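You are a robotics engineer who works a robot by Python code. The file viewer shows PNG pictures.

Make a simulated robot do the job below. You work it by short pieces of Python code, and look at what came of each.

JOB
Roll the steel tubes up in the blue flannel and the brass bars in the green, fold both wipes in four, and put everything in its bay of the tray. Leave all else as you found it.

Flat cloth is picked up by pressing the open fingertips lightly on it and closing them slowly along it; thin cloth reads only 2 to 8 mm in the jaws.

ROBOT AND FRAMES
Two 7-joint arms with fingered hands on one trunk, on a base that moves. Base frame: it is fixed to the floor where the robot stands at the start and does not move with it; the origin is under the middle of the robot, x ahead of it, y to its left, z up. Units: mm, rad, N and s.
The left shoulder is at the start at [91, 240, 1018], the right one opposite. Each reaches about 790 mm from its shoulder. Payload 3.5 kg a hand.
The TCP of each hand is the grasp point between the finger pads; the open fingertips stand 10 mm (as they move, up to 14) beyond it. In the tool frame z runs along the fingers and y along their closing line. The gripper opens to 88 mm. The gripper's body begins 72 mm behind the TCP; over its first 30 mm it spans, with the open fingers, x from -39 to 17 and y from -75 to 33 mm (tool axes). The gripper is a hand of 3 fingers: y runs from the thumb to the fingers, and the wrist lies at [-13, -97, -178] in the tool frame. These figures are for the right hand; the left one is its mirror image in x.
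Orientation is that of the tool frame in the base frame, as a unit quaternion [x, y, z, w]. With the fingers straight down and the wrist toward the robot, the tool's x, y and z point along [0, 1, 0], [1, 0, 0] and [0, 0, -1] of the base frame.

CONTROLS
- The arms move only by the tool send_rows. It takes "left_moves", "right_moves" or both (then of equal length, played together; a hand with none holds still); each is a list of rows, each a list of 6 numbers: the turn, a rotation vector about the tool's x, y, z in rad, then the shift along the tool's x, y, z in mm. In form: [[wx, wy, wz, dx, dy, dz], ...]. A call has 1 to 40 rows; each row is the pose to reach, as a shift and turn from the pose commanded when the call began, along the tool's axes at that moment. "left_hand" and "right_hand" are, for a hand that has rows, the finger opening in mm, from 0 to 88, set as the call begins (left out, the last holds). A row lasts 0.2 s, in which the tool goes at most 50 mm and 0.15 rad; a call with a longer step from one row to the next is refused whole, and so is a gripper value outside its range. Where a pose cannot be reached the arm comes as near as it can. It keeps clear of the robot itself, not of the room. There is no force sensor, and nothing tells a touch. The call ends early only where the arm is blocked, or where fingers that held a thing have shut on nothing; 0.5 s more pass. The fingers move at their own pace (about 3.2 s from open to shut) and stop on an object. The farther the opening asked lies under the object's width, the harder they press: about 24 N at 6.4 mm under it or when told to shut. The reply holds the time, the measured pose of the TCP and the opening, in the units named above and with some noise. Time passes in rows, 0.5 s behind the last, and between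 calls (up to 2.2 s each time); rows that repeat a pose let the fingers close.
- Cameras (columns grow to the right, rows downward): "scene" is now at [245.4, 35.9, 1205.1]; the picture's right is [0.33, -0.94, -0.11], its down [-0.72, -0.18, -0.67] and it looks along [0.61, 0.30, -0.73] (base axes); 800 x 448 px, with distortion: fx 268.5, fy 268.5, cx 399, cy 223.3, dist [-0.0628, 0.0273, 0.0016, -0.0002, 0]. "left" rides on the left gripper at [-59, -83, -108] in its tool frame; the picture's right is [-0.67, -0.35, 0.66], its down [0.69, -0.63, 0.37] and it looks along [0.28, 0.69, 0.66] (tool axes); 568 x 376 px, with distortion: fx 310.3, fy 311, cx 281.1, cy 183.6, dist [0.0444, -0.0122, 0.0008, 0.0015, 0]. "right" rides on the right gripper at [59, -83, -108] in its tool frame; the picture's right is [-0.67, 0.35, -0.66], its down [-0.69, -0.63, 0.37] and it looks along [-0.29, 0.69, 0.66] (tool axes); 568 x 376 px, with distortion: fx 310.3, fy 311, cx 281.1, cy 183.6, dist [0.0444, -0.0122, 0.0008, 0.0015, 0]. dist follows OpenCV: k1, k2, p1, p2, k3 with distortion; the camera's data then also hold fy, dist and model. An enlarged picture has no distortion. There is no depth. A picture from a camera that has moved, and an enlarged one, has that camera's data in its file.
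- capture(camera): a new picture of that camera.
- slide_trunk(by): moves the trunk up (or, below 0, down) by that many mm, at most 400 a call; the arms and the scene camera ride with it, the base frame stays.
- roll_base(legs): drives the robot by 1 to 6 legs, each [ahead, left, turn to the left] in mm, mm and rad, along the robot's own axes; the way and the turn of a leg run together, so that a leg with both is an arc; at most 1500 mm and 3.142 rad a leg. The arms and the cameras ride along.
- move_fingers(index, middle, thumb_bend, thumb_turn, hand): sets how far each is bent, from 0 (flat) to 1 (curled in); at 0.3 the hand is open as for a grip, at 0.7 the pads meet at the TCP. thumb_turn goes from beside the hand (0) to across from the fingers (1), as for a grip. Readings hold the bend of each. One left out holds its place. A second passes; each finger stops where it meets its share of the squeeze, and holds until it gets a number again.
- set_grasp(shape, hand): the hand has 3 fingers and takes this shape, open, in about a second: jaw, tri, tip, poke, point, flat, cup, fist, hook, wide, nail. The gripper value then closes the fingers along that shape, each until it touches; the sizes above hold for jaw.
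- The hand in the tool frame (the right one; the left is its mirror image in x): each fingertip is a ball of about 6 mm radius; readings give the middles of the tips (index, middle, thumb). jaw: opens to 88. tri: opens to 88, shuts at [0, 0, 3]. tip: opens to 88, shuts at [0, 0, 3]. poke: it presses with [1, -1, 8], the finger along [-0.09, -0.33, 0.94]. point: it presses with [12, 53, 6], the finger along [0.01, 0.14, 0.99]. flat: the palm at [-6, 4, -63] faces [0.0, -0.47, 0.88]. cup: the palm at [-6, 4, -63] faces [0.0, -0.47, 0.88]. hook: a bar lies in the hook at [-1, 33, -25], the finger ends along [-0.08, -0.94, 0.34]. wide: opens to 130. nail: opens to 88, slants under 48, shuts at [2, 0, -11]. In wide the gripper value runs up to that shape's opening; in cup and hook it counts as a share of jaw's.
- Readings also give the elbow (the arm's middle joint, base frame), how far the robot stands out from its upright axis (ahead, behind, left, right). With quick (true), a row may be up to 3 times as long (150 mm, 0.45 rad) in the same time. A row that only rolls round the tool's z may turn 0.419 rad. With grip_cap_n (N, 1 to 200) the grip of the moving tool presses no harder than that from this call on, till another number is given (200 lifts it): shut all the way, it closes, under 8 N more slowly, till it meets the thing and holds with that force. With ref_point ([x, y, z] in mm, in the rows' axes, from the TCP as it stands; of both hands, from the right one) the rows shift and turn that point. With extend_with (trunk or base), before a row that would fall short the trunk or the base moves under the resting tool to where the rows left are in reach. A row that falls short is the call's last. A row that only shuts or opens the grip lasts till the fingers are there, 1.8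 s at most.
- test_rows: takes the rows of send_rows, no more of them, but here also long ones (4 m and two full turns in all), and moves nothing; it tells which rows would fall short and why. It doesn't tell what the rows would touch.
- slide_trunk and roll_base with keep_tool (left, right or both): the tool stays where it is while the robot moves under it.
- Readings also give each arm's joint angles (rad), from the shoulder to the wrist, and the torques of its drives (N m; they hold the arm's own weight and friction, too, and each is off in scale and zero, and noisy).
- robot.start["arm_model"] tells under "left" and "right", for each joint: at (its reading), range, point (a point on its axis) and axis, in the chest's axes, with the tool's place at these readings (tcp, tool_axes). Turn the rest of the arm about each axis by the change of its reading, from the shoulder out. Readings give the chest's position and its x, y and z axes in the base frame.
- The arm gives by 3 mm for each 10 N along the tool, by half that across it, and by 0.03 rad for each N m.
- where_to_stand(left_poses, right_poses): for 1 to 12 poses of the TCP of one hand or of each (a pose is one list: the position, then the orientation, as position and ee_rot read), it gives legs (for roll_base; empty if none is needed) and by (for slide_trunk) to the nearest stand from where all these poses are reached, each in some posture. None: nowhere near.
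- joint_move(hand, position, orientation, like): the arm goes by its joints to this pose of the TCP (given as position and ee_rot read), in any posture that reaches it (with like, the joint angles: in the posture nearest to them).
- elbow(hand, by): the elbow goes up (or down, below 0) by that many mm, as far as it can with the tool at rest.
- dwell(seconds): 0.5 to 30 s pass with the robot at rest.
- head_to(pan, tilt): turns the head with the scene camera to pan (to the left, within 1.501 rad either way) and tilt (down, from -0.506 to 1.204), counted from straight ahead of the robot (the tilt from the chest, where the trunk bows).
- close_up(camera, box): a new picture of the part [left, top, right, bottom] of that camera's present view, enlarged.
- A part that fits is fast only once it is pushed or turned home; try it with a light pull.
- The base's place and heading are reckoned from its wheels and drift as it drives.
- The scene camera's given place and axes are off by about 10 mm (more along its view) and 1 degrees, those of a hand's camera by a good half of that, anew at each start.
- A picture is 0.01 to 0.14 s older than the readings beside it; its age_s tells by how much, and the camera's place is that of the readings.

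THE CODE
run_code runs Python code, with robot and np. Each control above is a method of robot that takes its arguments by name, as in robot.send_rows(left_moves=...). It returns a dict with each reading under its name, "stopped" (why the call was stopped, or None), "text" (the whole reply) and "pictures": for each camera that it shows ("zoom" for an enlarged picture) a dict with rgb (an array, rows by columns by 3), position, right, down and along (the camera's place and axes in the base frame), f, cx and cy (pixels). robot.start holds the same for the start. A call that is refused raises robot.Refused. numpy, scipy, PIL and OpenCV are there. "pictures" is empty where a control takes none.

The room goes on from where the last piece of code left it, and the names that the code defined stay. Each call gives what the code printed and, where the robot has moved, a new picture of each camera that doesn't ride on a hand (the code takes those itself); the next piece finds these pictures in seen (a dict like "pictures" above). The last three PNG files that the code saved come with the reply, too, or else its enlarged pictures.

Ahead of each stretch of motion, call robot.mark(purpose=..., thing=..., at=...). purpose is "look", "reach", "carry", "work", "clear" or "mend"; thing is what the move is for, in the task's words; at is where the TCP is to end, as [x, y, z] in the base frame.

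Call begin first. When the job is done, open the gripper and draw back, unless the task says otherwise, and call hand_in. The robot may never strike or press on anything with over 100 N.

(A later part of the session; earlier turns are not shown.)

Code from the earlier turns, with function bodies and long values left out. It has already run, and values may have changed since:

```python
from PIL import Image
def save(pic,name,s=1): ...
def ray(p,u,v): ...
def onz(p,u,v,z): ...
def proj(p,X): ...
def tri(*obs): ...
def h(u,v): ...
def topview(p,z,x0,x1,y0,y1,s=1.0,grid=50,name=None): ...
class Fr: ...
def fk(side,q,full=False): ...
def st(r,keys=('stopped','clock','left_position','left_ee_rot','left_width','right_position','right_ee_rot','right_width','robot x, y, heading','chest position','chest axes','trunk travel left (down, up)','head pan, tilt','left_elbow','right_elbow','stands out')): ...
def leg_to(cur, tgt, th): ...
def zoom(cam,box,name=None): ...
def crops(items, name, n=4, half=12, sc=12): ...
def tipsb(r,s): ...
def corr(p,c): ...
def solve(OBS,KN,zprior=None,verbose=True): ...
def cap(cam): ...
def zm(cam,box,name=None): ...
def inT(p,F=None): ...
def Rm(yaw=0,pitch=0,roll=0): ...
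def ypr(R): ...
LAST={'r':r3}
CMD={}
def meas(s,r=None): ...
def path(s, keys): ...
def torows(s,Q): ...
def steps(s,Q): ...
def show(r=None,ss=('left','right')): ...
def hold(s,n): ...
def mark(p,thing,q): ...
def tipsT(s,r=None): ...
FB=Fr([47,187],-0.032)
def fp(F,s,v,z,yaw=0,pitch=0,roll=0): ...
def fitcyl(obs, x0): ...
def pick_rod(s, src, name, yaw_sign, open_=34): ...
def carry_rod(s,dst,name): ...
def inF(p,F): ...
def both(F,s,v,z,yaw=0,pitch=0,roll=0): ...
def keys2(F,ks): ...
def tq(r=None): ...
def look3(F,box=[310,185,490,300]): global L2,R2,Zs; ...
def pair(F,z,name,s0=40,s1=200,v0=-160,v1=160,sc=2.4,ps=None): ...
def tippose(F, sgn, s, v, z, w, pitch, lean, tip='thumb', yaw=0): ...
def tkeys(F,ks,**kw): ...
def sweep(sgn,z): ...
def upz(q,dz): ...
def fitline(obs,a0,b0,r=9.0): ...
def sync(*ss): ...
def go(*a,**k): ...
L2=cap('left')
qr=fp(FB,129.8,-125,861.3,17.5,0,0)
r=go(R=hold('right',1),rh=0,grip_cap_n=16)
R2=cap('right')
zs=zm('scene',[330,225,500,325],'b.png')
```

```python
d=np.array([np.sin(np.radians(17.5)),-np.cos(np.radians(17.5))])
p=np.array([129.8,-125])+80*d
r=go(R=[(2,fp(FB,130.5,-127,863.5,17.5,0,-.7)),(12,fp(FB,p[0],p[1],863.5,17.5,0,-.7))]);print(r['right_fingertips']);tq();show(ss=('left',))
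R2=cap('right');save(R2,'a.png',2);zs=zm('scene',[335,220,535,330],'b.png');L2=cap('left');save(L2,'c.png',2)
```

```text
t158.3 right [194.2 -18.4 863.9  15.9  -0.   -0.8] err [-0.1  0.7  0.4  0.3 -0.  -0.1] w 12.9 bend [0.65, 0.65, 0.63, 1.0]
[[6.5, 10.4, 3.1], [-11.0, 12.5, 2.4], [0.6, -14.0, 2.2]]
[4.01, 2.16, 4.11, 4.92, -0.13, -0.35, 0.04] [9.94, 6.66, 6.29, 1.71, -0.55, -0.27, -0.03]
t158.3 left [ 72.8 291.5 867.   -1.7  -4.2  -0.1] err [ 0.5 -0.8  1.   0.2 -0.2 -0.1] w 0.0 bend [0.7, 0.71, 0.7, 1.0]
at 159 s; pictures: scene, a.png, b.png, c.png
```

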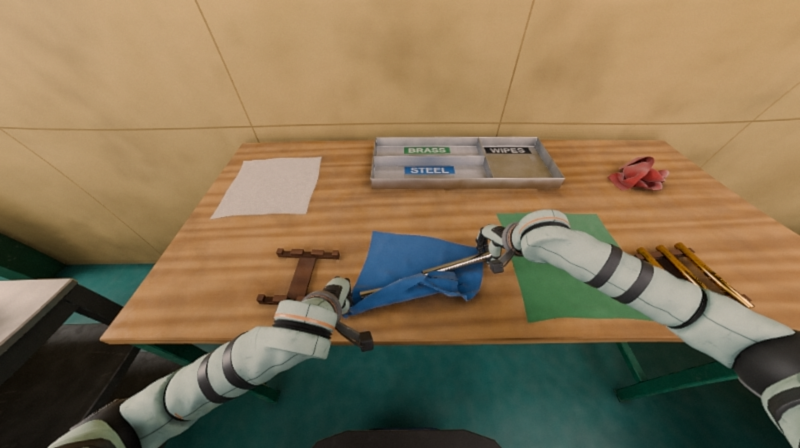

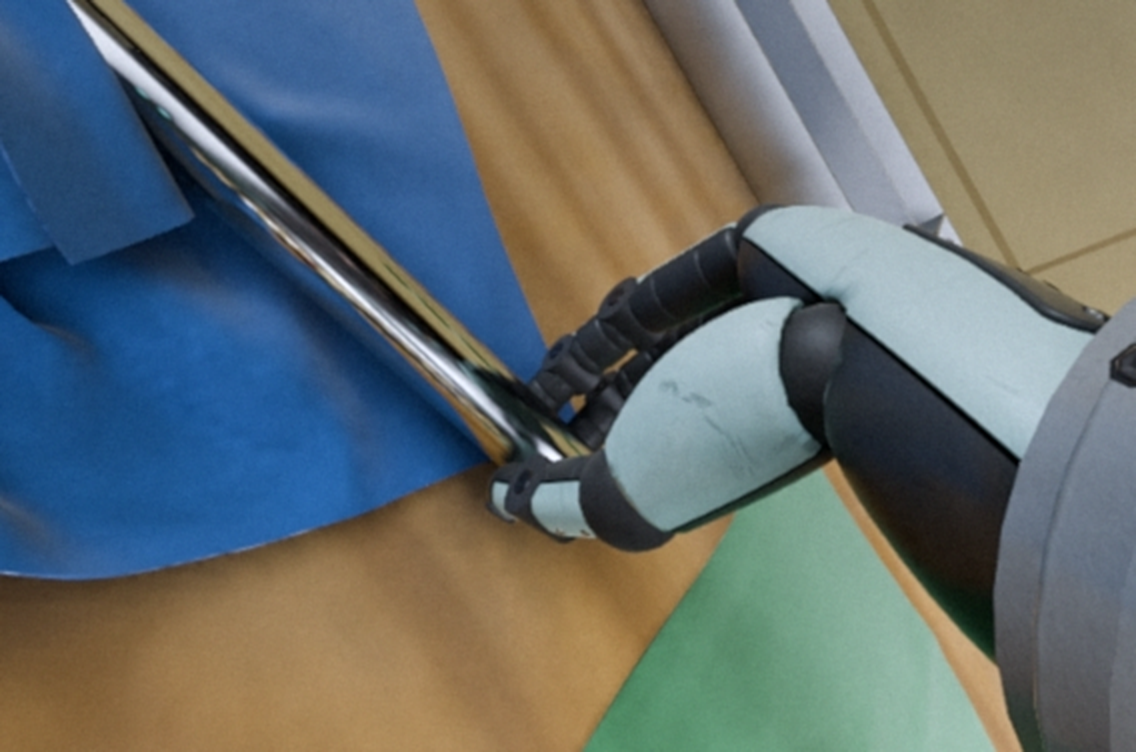

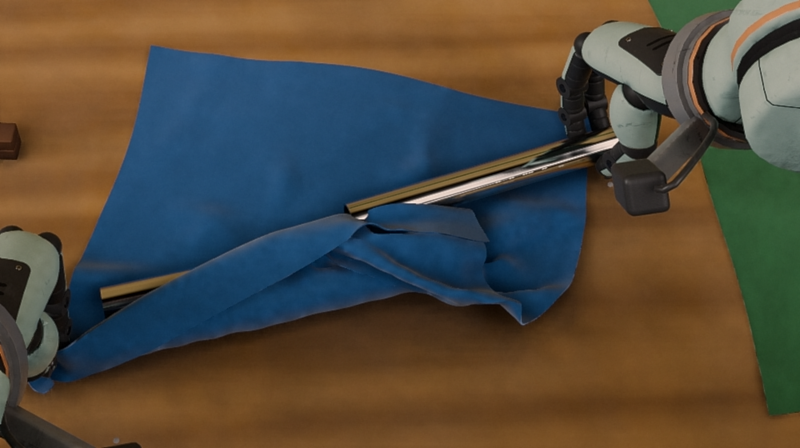

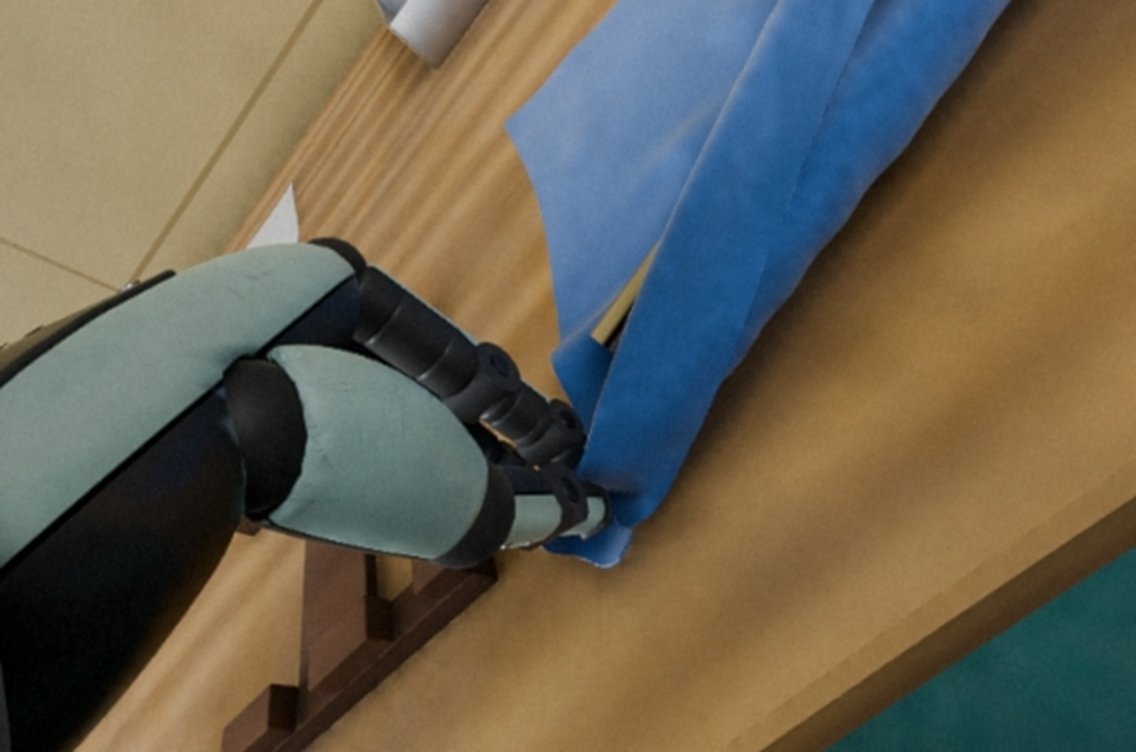

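```python
p=np.array([129.8,-125])+108*d+[4,0]
r=go(R=[(7,fp(FB,p[0],p[1],864,17.5,0,-.7))]);print(r['right_fingertips']);tq();show(ss=('left',))
R2=cap('right');save(R2,'a.png',2);zs=zm('scene',[335,220,535,330],'b.png');L2=cap('left');save(L2,'c.png',2)
```

```text
t160.8 right [206.5 -45.1 864.9  15.8   0.1  -0.8] err [ 0.6  1.1  0.9  0.1  0.1 -0.1] w 12.9 bend [0.65, 0.64, 0.63, 1.0]
[[5.8, 10.7, 3.9], [-11.0, 12.5, 2.4], [0.4, -13.7, 0.9]]
[4.45, 1.87, 4.05, 5.09, -0.14, -0.01, 0.1] [10.72, 5.11, 5.74, 2.76, -0.08, 0.24, 0.12]
t160.8 left [ 72.7 291.6 866.9  -1.7  -4.2  -0.1] err [ 0.3 -0.6  0.9  0.2 -0.2 -0.1] w 0.0 bend [0.7, 0.71, 0.7, 1.0]
at 161 s; pictures: scene, a.png, b.png, c.png
```

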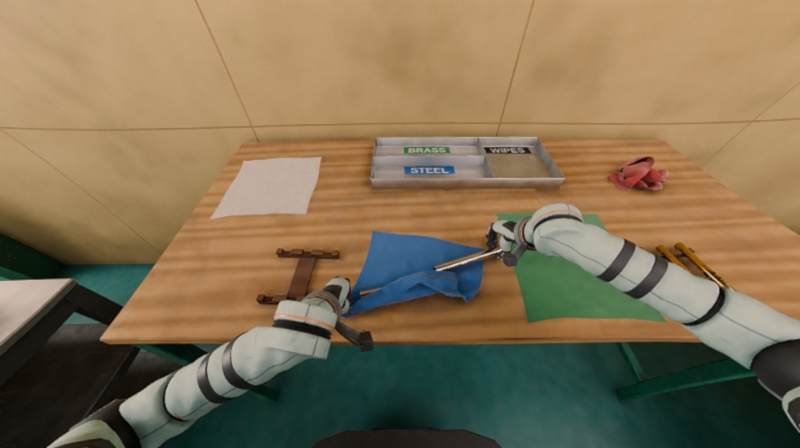

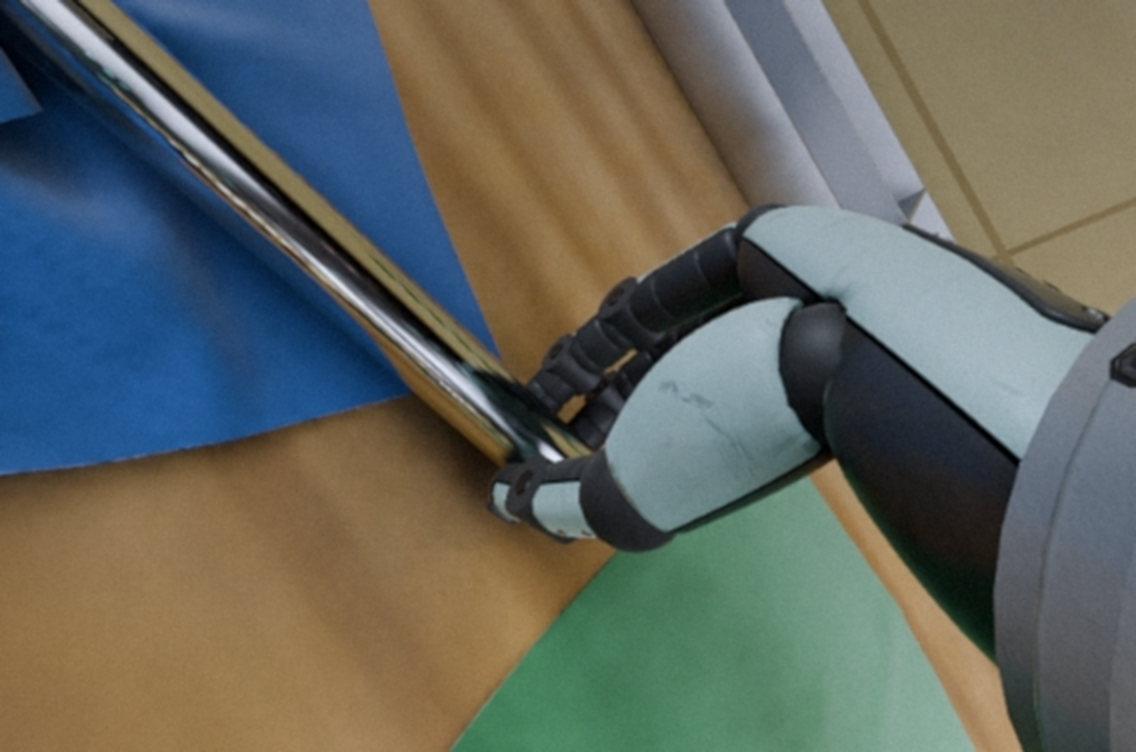

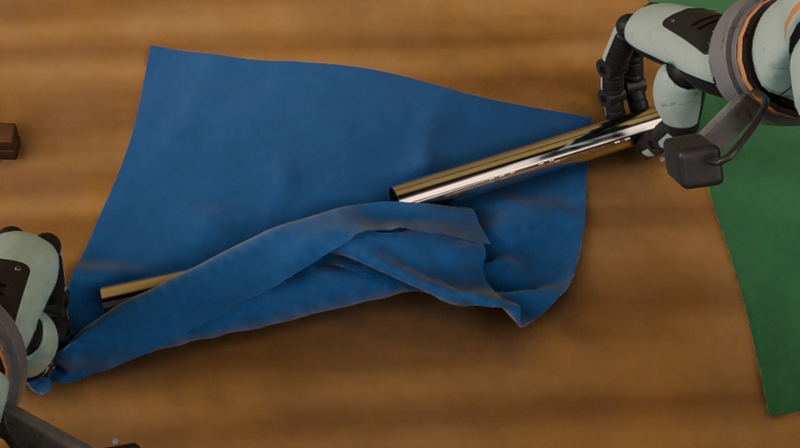

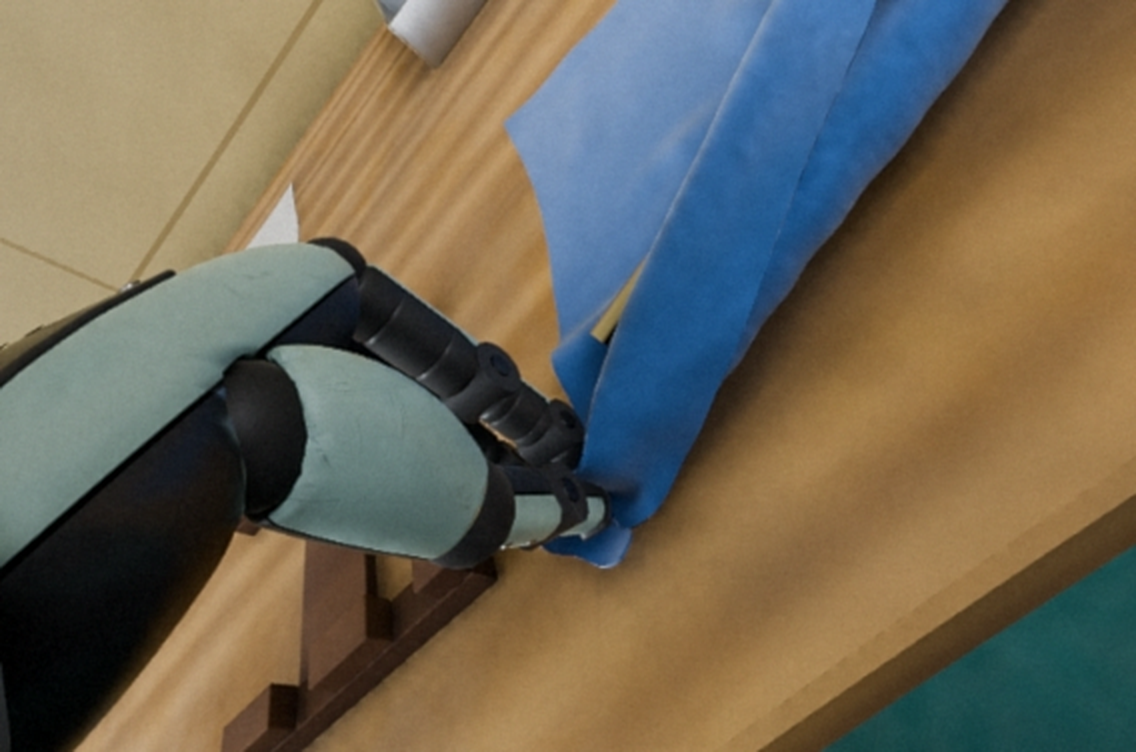

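```python
Sn=inF(zs,FB);a=onz(Sn,397,194,860.5);b=onz(Sn,600,136,861);print(a,b)
dd=(b-a)/np.linalg.norm(b-a);m=a+86*dd;yw=np.degrees(np.arctan2(dd[0],-dd[1]));print(m,yw)
c=CMD['right'].copy()
r=go(R=[(2,upz(c,-2.5)),(2,upz(c,-2.5))],rh=28,quiet=True)
qm=fp(FB,m[0],m[1],862,yw,0,0)
r=go(R=[(2,upz(c,14)),(4,upz(qm,18))])
R2=cap('right');zs=zm('scene',[335,220,535,330],'b.png')
Image.fromarray(np.hstack([topview(inF(p,FB),860,60,240,-280,-40,3,20) for p in (zs,R2)])).save('c.png');print(FB.t(tipsT('right')))
```

```text
[119.1 -82.  860.5] [ 160.2 -205.6  861. ]
[ 146.3 -163.6  860.8] 18.423240631216846
t163.7 right [188.4  19.8 880.4  16.8  -0.1  -0.4] err [ 0.4  1.   0.4  0.2 -0.1 -0.4] w 25.2 bend [0.57, 0.58, 0.58, 1.0]
[[ 163.3 -150.4  877.1]
 [ 167.9 -166.4  877. ]
 [ 126.4 -169.3  877.3]]
at 164 s; pictures: scene, b.png, c.png
```

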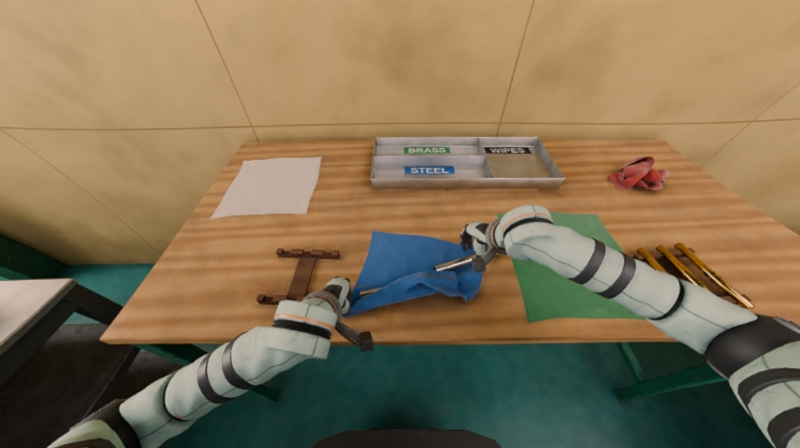

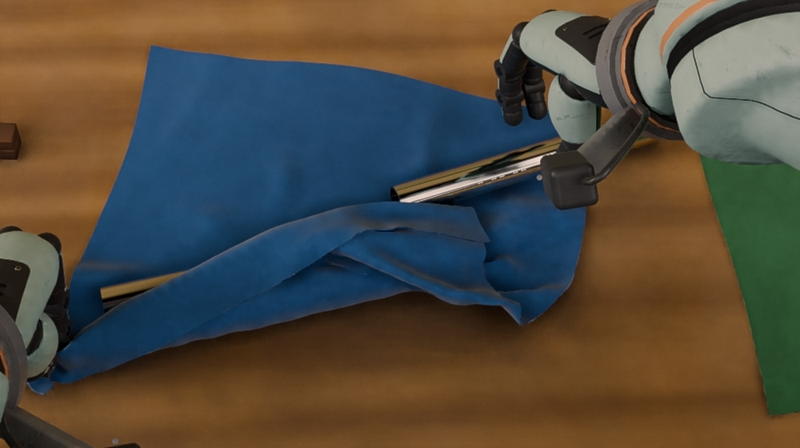

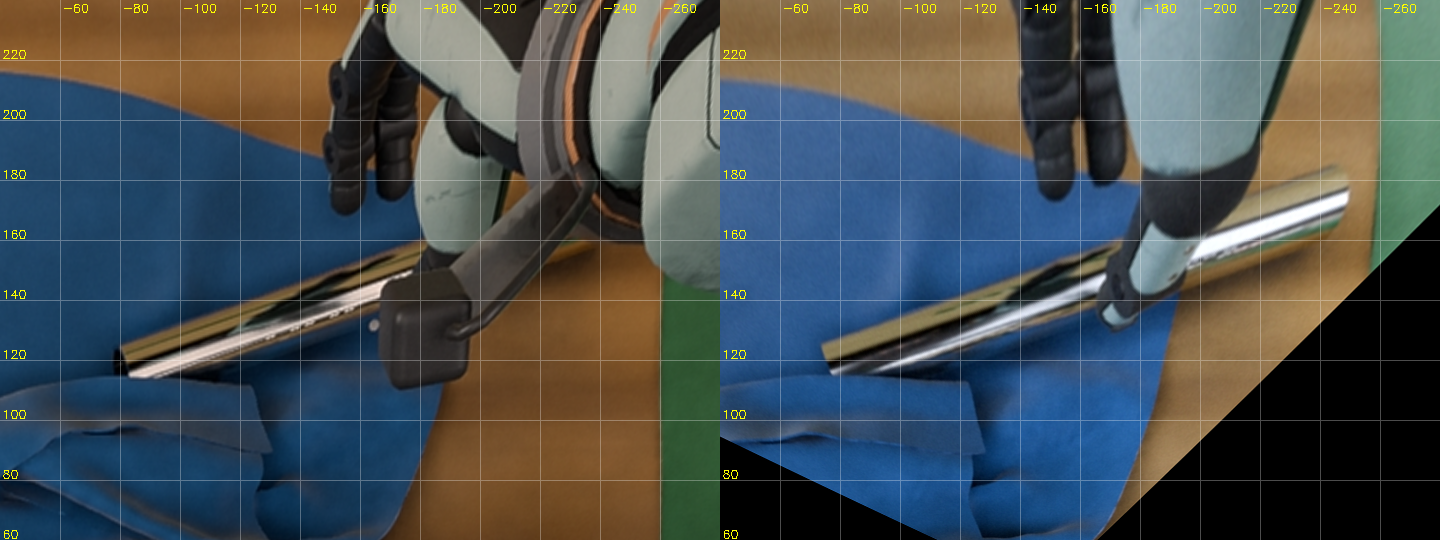

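```python
qm=fp(FB,144,-162.5,862,18.3,0,0)
r=go(R=[(3,qm)]);r=go(R=hold('right',1),rh=0,grip_cap_n=18);print(r['right_fingertips'])
qp=fp(FB,326,-175,861.5,1.8,0,0)
mark('mend','steel tube 3',qp)
r=go(R=[(3,fp(FB,148,-163,890,18,0,0)),(9,fp(FB,320,-175,890,2.5,0,0)),(4,qp)]);print(r['right_fingertips']);tq()
R2=cap('right');save(R2,'a.png',2)
```

```text
t164.8 right [185.9  21.3 862.8  16.8  -0.   -0.3] err [ 0.2  1.3  0.8  0.3 -0.  -0.3] w 25.2 bend [0.57, 0.58, 0.58, 1.0]
t166.1 right [186.   21.  862.2  16.8  -0.   -0.3] err [ 0.3  1.   0.2  0.3 -0.  -0.3] w 12.9 bend [0.64, 0.64, 0.64, 1.0]
[[5.0, 11.9, 2.4], [-9.4, 12.7, 2.6], [0.0, -13.7, 1.6]]
t169.7 right [368.5   2.6 862.2   0.2  -0.3  -0.1] err [ 1.2  1.   0.7  0.2 -0.3 -0.1] w 11.8 bend [0.64, 0.64, 0.64, 1.0]
[[3.3, 12.5, 3.8], [-10.1, 14.2, 2.3], [0.0, -13.7, 1.6]]
[4.43, 1.94, 4.18, 5.2, -0.15, -0.01, 0.09] [15.96, 3.35, 4.72, 3.11, -0.16, 0.34, 0.08]
at 170 s; pictures: scene, a.png
```

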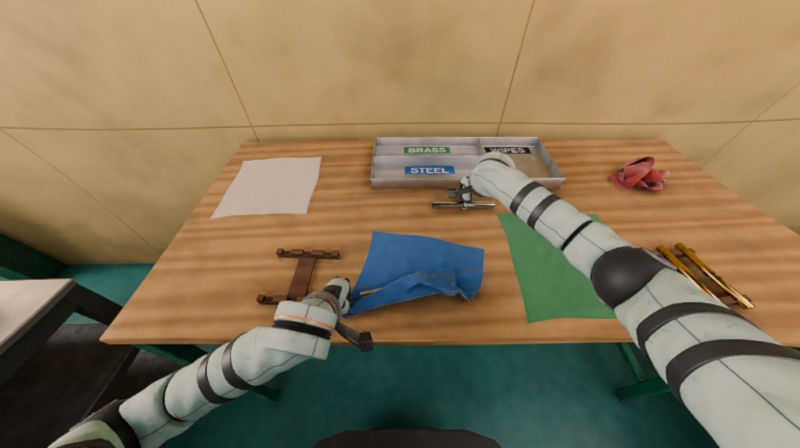

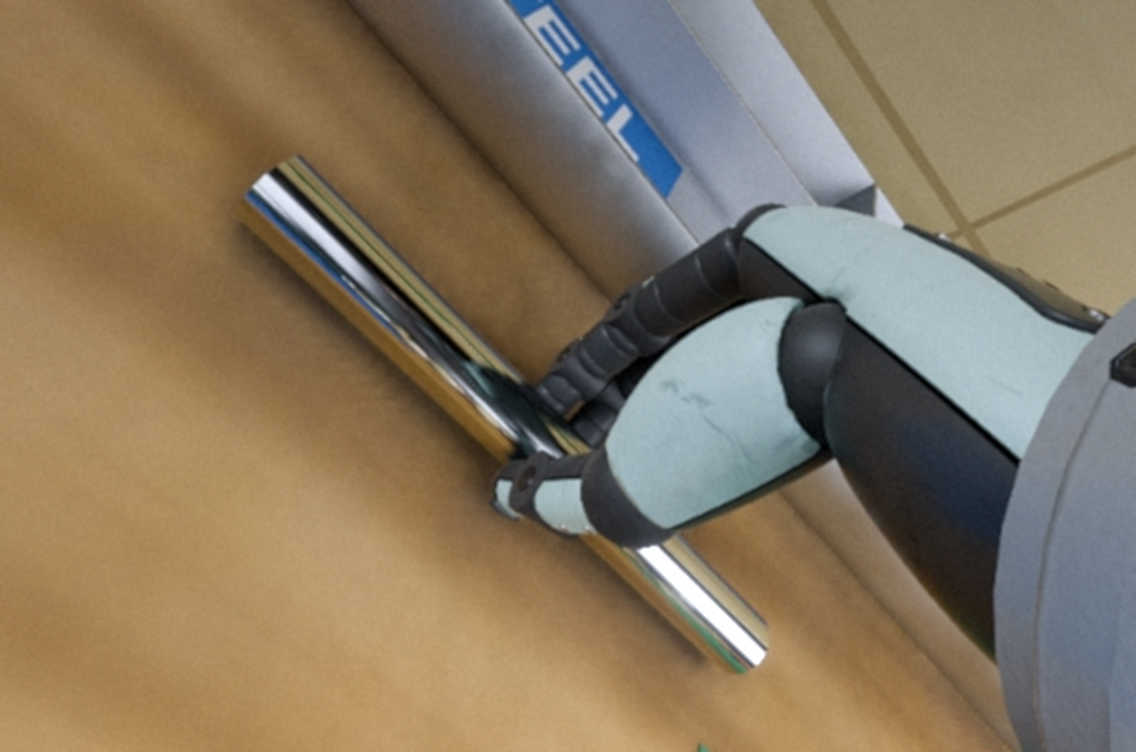

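```python
r=go(R=[(2,upz(qp,-2))]);tq()
r=go(R=hold('right',1),rh=26,quiet=True)
mark('mend','blue flannel flap',fp(FB,102,-108,864))
r=go(R=[(3,upz(qp,24)),(10,fp(FB,104,-105,905,5,0,0))],rh=30)
R2=cap('right');save(R2,'a.png',2);zs=zm('scene',[335,220,505,325],'b.png')
Image.fromarray(np.hstack([topview(inF(p,FB),862,20,160,-200,-20,4,20) for p in (zs,R2)])).save('c.png')
```

```text
t170.3 right [368.3   2.9 861.4   0.2  -0.4   0. ] err [ 1.   1.2  1.9  0.2 -0.4  0. ] w 11.8 bend [0.64, 0.64, 0.64, 1.0]
[4.64, 2.1, 4.16, 4.92, -0.15, 0.05, 0.1] [14.84, 3.23, 4.03, 2.43, -0.03, 0.25, 0.03]
t174.8 right [148.1  80.4 905.1   3.1   0.    0. ] err [ 0.5  1.7  0.1 -0.1  0.   0. ] w 29.2 bend [0.56, 0.56, 0.57, 1.0]
at 175 s; pictures: scene, a.png, b.png, c.png
```

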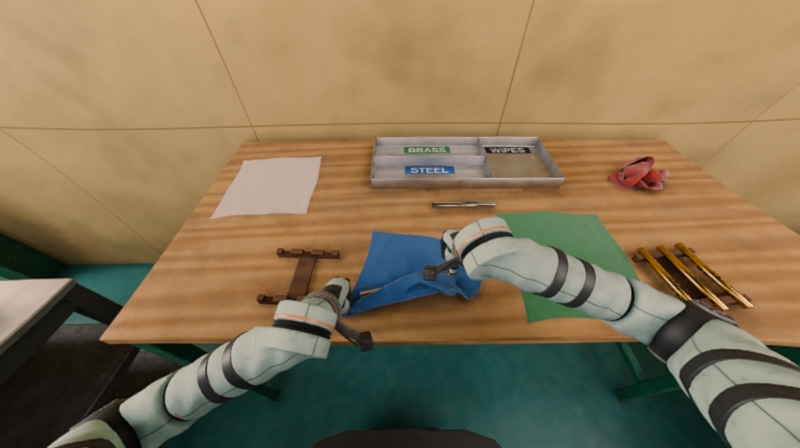

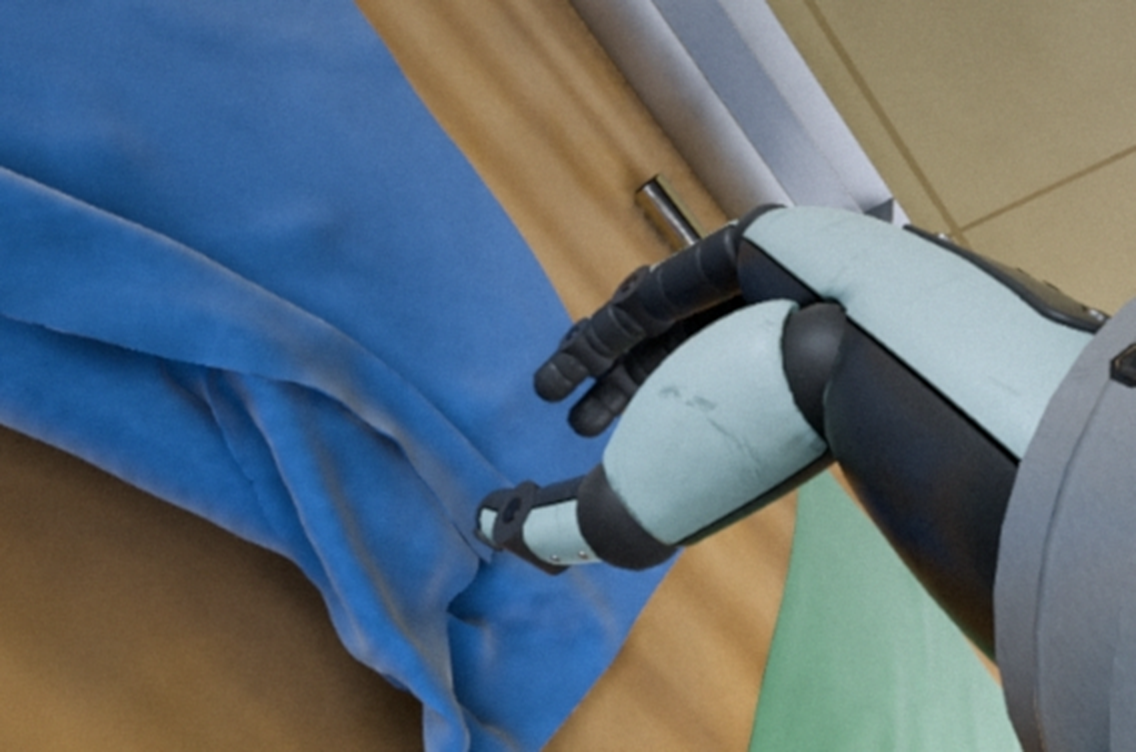

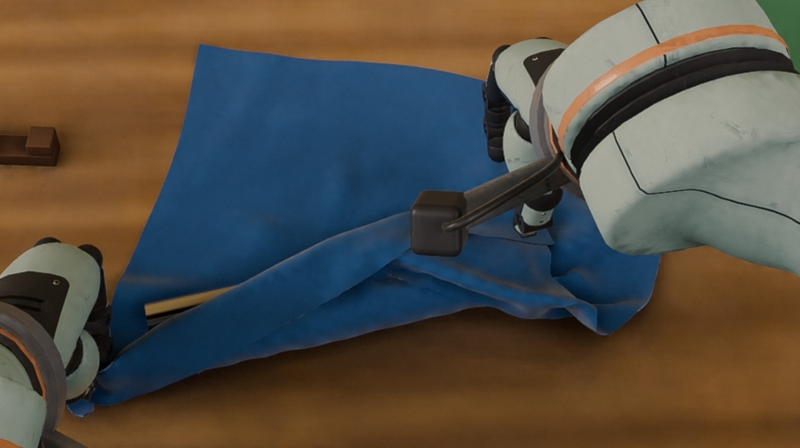

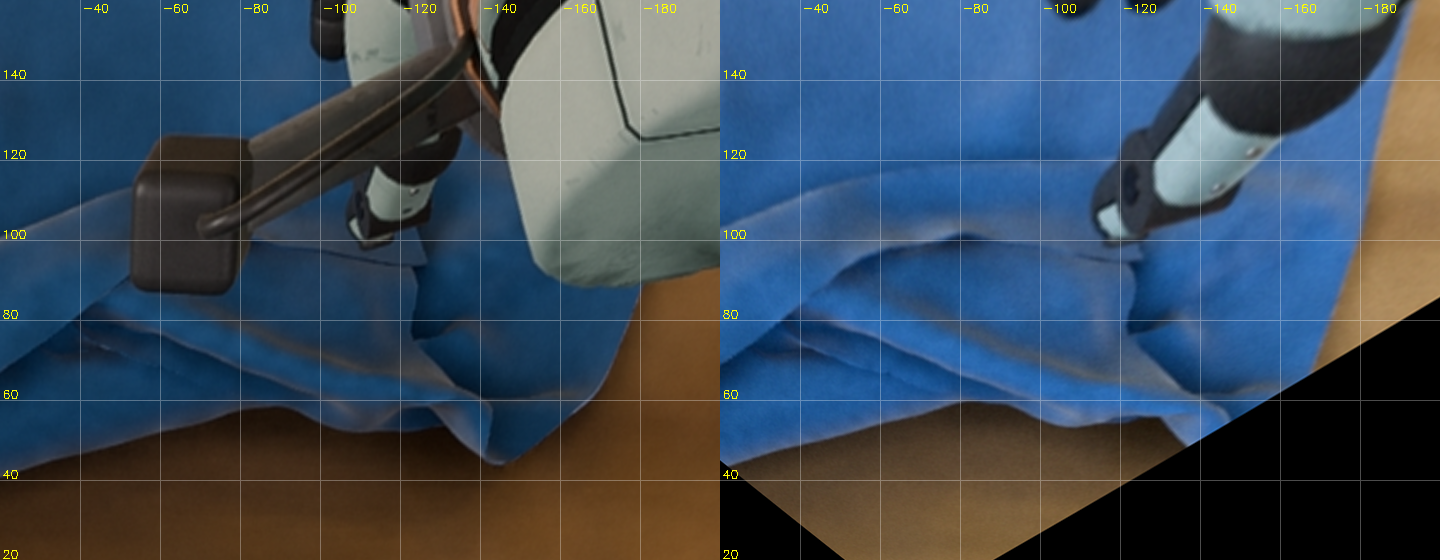

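```python
q=fp(FB,106,-108,863,3,0,0)
r=go(R=[(5,q)]);print(FB.t(tipsT('right')))
r=go(R=[(6,q)],rh=0,grip_cap_n=16);print(r['right_fingertips'])
r=go(R=[(4,fp(FB,98,-110,895,0,0,0)),(7,fp(FB,45,-122,945,-5,-5,0))],L=[(4,fp(FB,30,100,885,0,-4,0)),(7,fp(FB,45,92,935,-5,-5,0))]);tq()
look3(FB,[320,210,520,335])
```

```text
t176.2 right [149.7  76.6 863.6   1.2   0.2  -0.1] err [ 0.3  1.   0.6  0.   0.2 -0.1] w 30.0 bend [0.56, 0.56, 0.56, 1.0]
[[ 126.7 -101.5  859.3]
 [ 127.7 -114.5  860.4]
 [  85.6 -107.1  861.2]]
t179.5 right [149.6  76.7 863.8   1.2   0.2   0. ] err [0.2 1.  0.8 0.  0.2 0. ] w 0.0 bend [0.71, 0.72, 0.7, 1.0]
[[5.6, -1.0, 3.8], [-9.0, -2.4, 2.7], [-1.5, 0.0, 2.0]]
t182.0 left [ 95.  277.1 935.9  -7.   -4.9   0. ] err [ 0.1 -0.4  0.9 -0.1  0.1  0. ] w 0.0 bend [0.7, 0.71, 0.7, 1.0]
t182.0 right [ 88.6  65.3 945.7  -6.6  -5.   -0.1] err [ 0.6  1.7  0.7  0.2  0.  -0.1] w 0.0 bend [0.69, 0.72, 0.73, 1.0]
[5.64, 1.99, 4.21, 4.72, -0.21, 0.09, 0.09] [9.45, 1.39, 4.24, 2.25, -0.2, -0.24, 0.13]
at 182 s; pictures: scene, b.png, a.png, c.png
```

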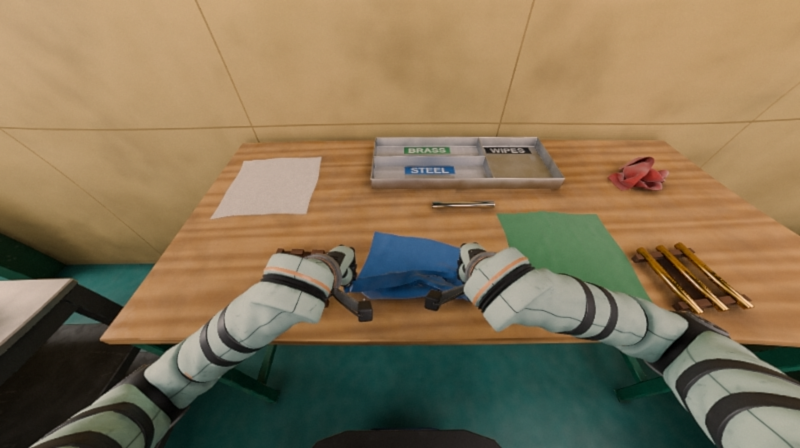

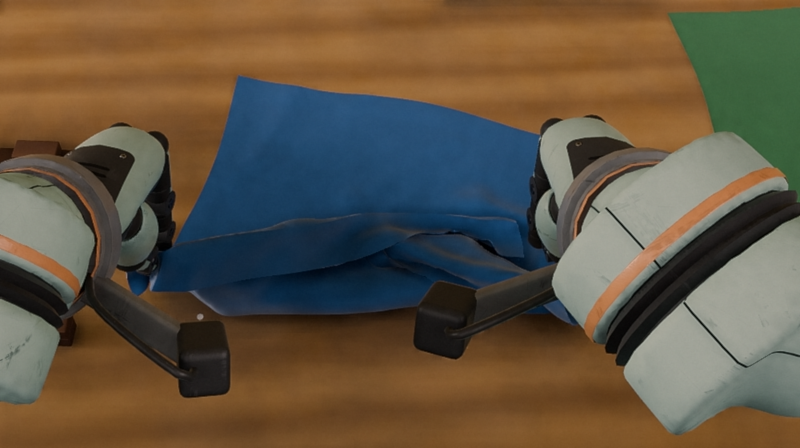

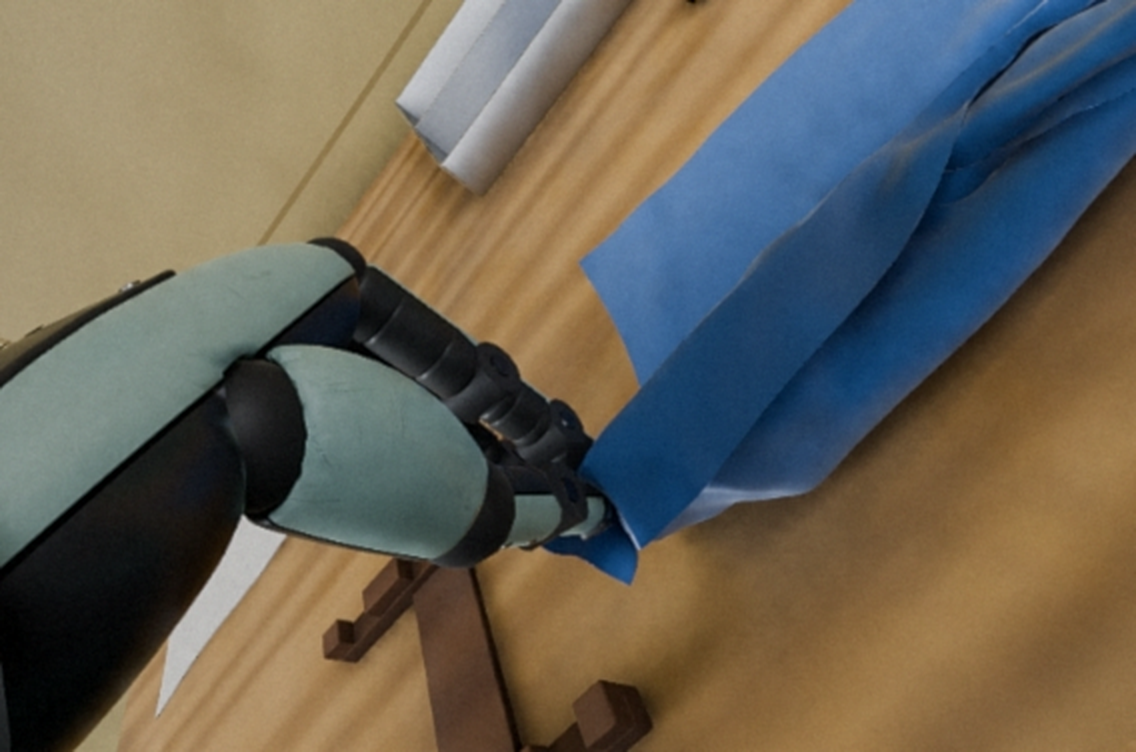

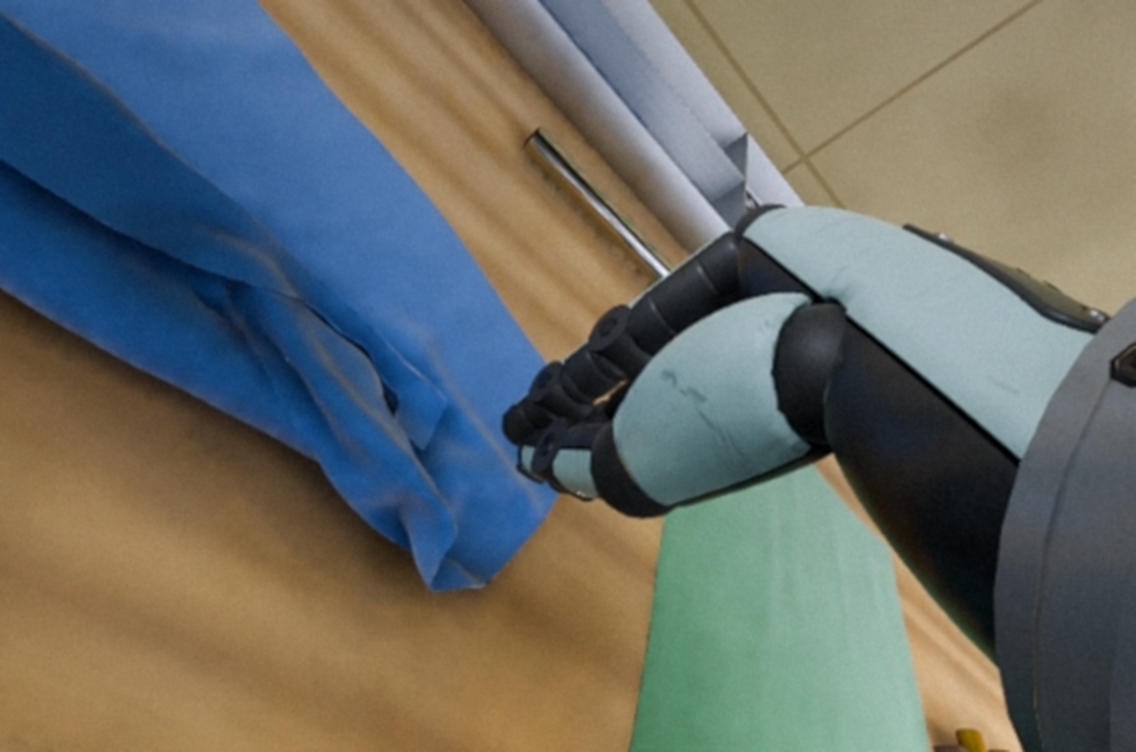

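```python
zr=zm('right',[130,120,300,310],'a.png')
Image.fromarray(np.hstack([topview(inF(p,FB),z,10,150,-200,-40,4.5,20) for p,z in ((zr,852),(zr,868))])).save('c.png');print(inF(zr,FB)['position'])
```

```text
[ -53.   -55.3 1049.8]
at 182 s; pictures: a.png, c.png
```

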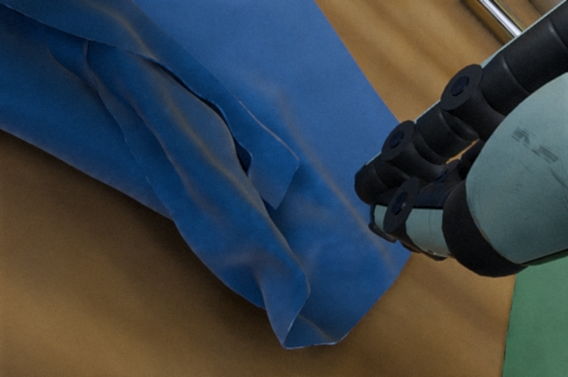

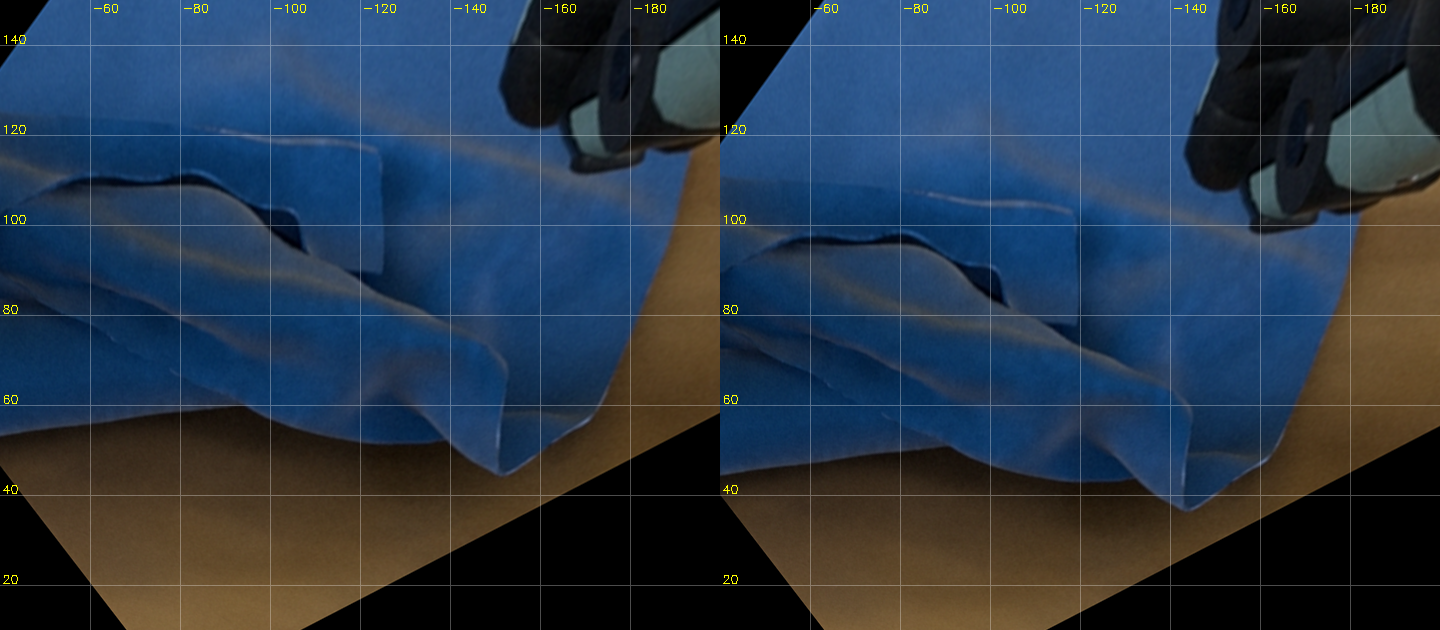

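```python
def held(s,r=None):
    t=np.array((r or LAST['r'])[s+'_fingertips']);return round(float((t[0,1]+t[1,1])/2-t[2,1]),1)
q=fp(FB,55,-128,863,-12,0,0)
r=go(R=[(5,fp(FB,54,-128,900,-12,0,0)),(4,q)],rh=44);print(FB.t(tipsT('right')))
r=go(R=[(8,q)],rh=0,grip_cap_n=16);print(held('right'),held('left'))
r=go(R=[(9,fp(FB,60,-128,930,-8,0,0))],L=[(9,fp(FB,70,85,965,-8,0,0))]);tq()
look3(FB,[320,200,520,335])
```

```text
t184.4 right [ 98.2  58.7 863.7 -13.7  -0.3  -0. ] err [ 0.3  1.4  0.7  0.1 -0.3 -0. ] w 43.7 bend [0.5, 0.5, 0.5, 1.0]
[[  83.7 -127.7  860.6]
 [  81.  -141.4  860.8]
 [  26.9 -121.1  861.5]]
t188.6 right [ 98.   58.5 863.4 -13.7  -0.2  -0. ] err [ 0.1  1.2  0.4  0.1 -0.2 -0. ] w 0.0 bend [0.7, 0.71, 0.7, 1.0]
7.9 7.0
t191.3 left [119.7 269.6 965.6  -9.6  -0.2  -0.1] err [-0.  -0.1  0.6  0.2 -0.2 -0.1] w 0.0 bend [0.7, 0.71, 0.7, 1.0]
t191.3 right [103.3  58.7 930.   -9.8   0.    0. ] err [ 0.4  1.6 -0.  -0.   0.   0. ] w 0.0 bend [0.7, 0.71, 0.7, 1.0]
[7.04, 1.49, 4.8, 3.77, -0.15, 0.06, 0.06] [10.14, 2.52, 4.99, 2.37, -0.22, -0.17, 0.04]
at 193 s; pictures: scene, b.png, a.png, c.png
```

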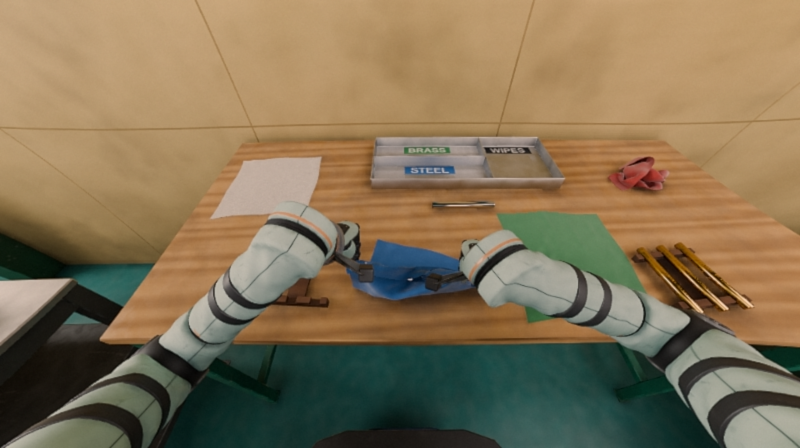

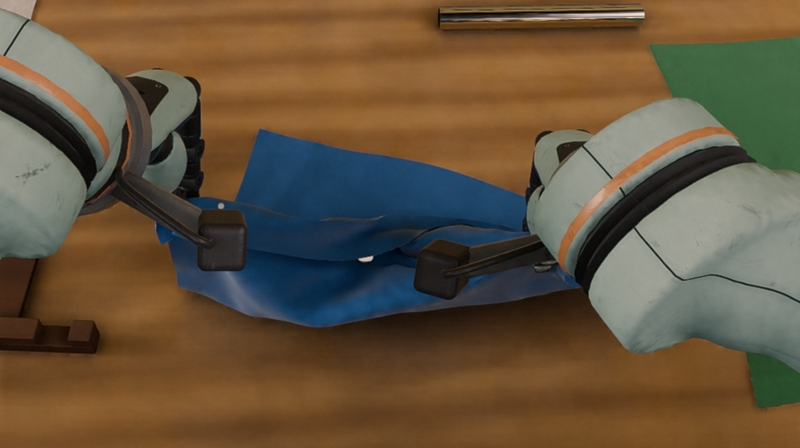

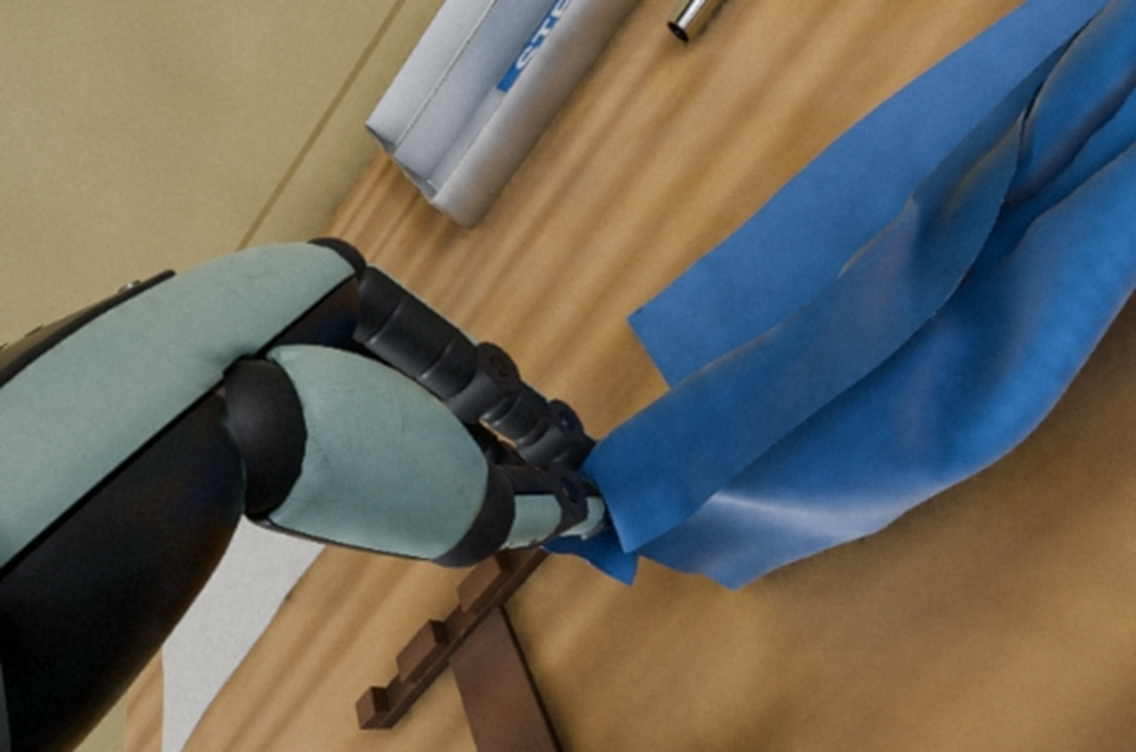

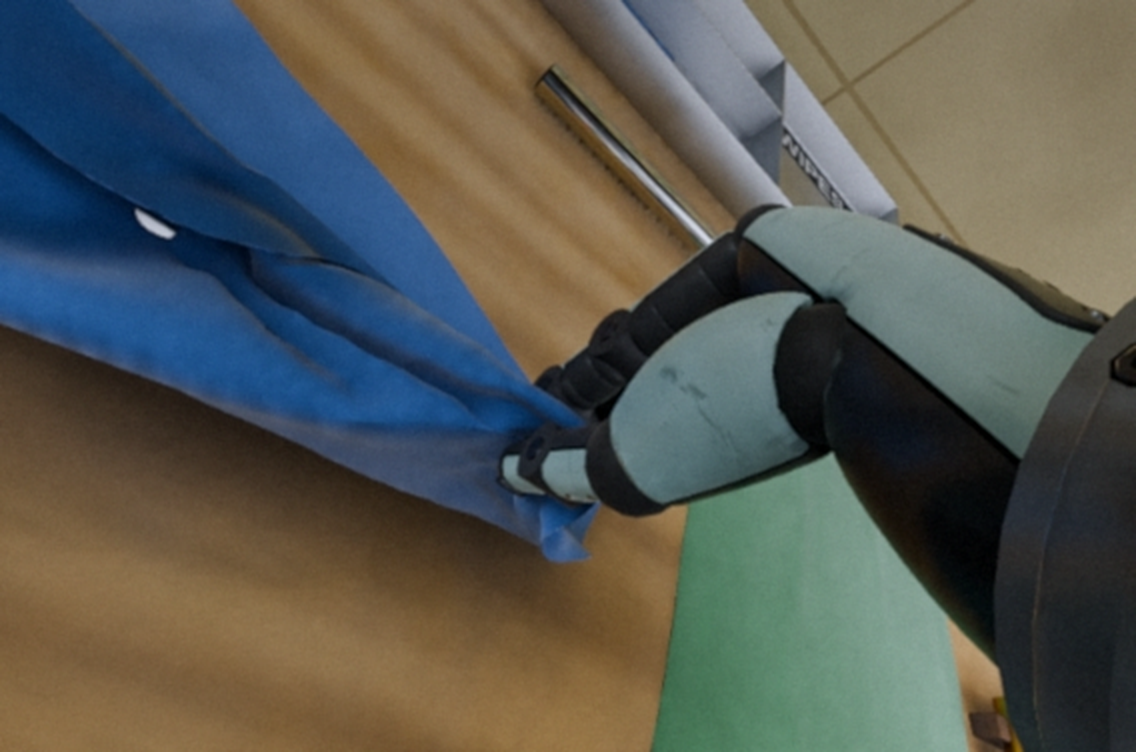

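```python
r=go(R=[(9,fp(FB,85,-126,872,-4,0,0))],L=[(5,fp(FB,55,88,915,-4,0,0)),(4,fp(FB,12,75,880,0,-5,0)),(3,fp(FB,-5,62,866,0,-5,0))]);tq()
look3(FB,[320,220,510,345])
```

```text
t196.9 left [ 43.6 248.9 866.9  -2.   -4.7   0.2] err [-0.3 -0.2  0.9 -0.2  0.3  0.2] w 0.0 bend [0.7, 0.71, 0.7, 1.0]
t196.9 right [127.7  59.6 872.4  -5.9  -0.    0.2] err [-0.2  1.3  0.4 -0.1 -0.   0.2] w 0.0 bend [0.7, 0.71, 0.7, 1.0]
[4.15, 0.91, 3.71, 5.36, -0.04, 0.03, 0.08] [9.68, 2.14, 4.99, 2.95, -0.25, 0.0, 0.05]
at 197 s; pictures: scene, b.png, a.png, c.png
```

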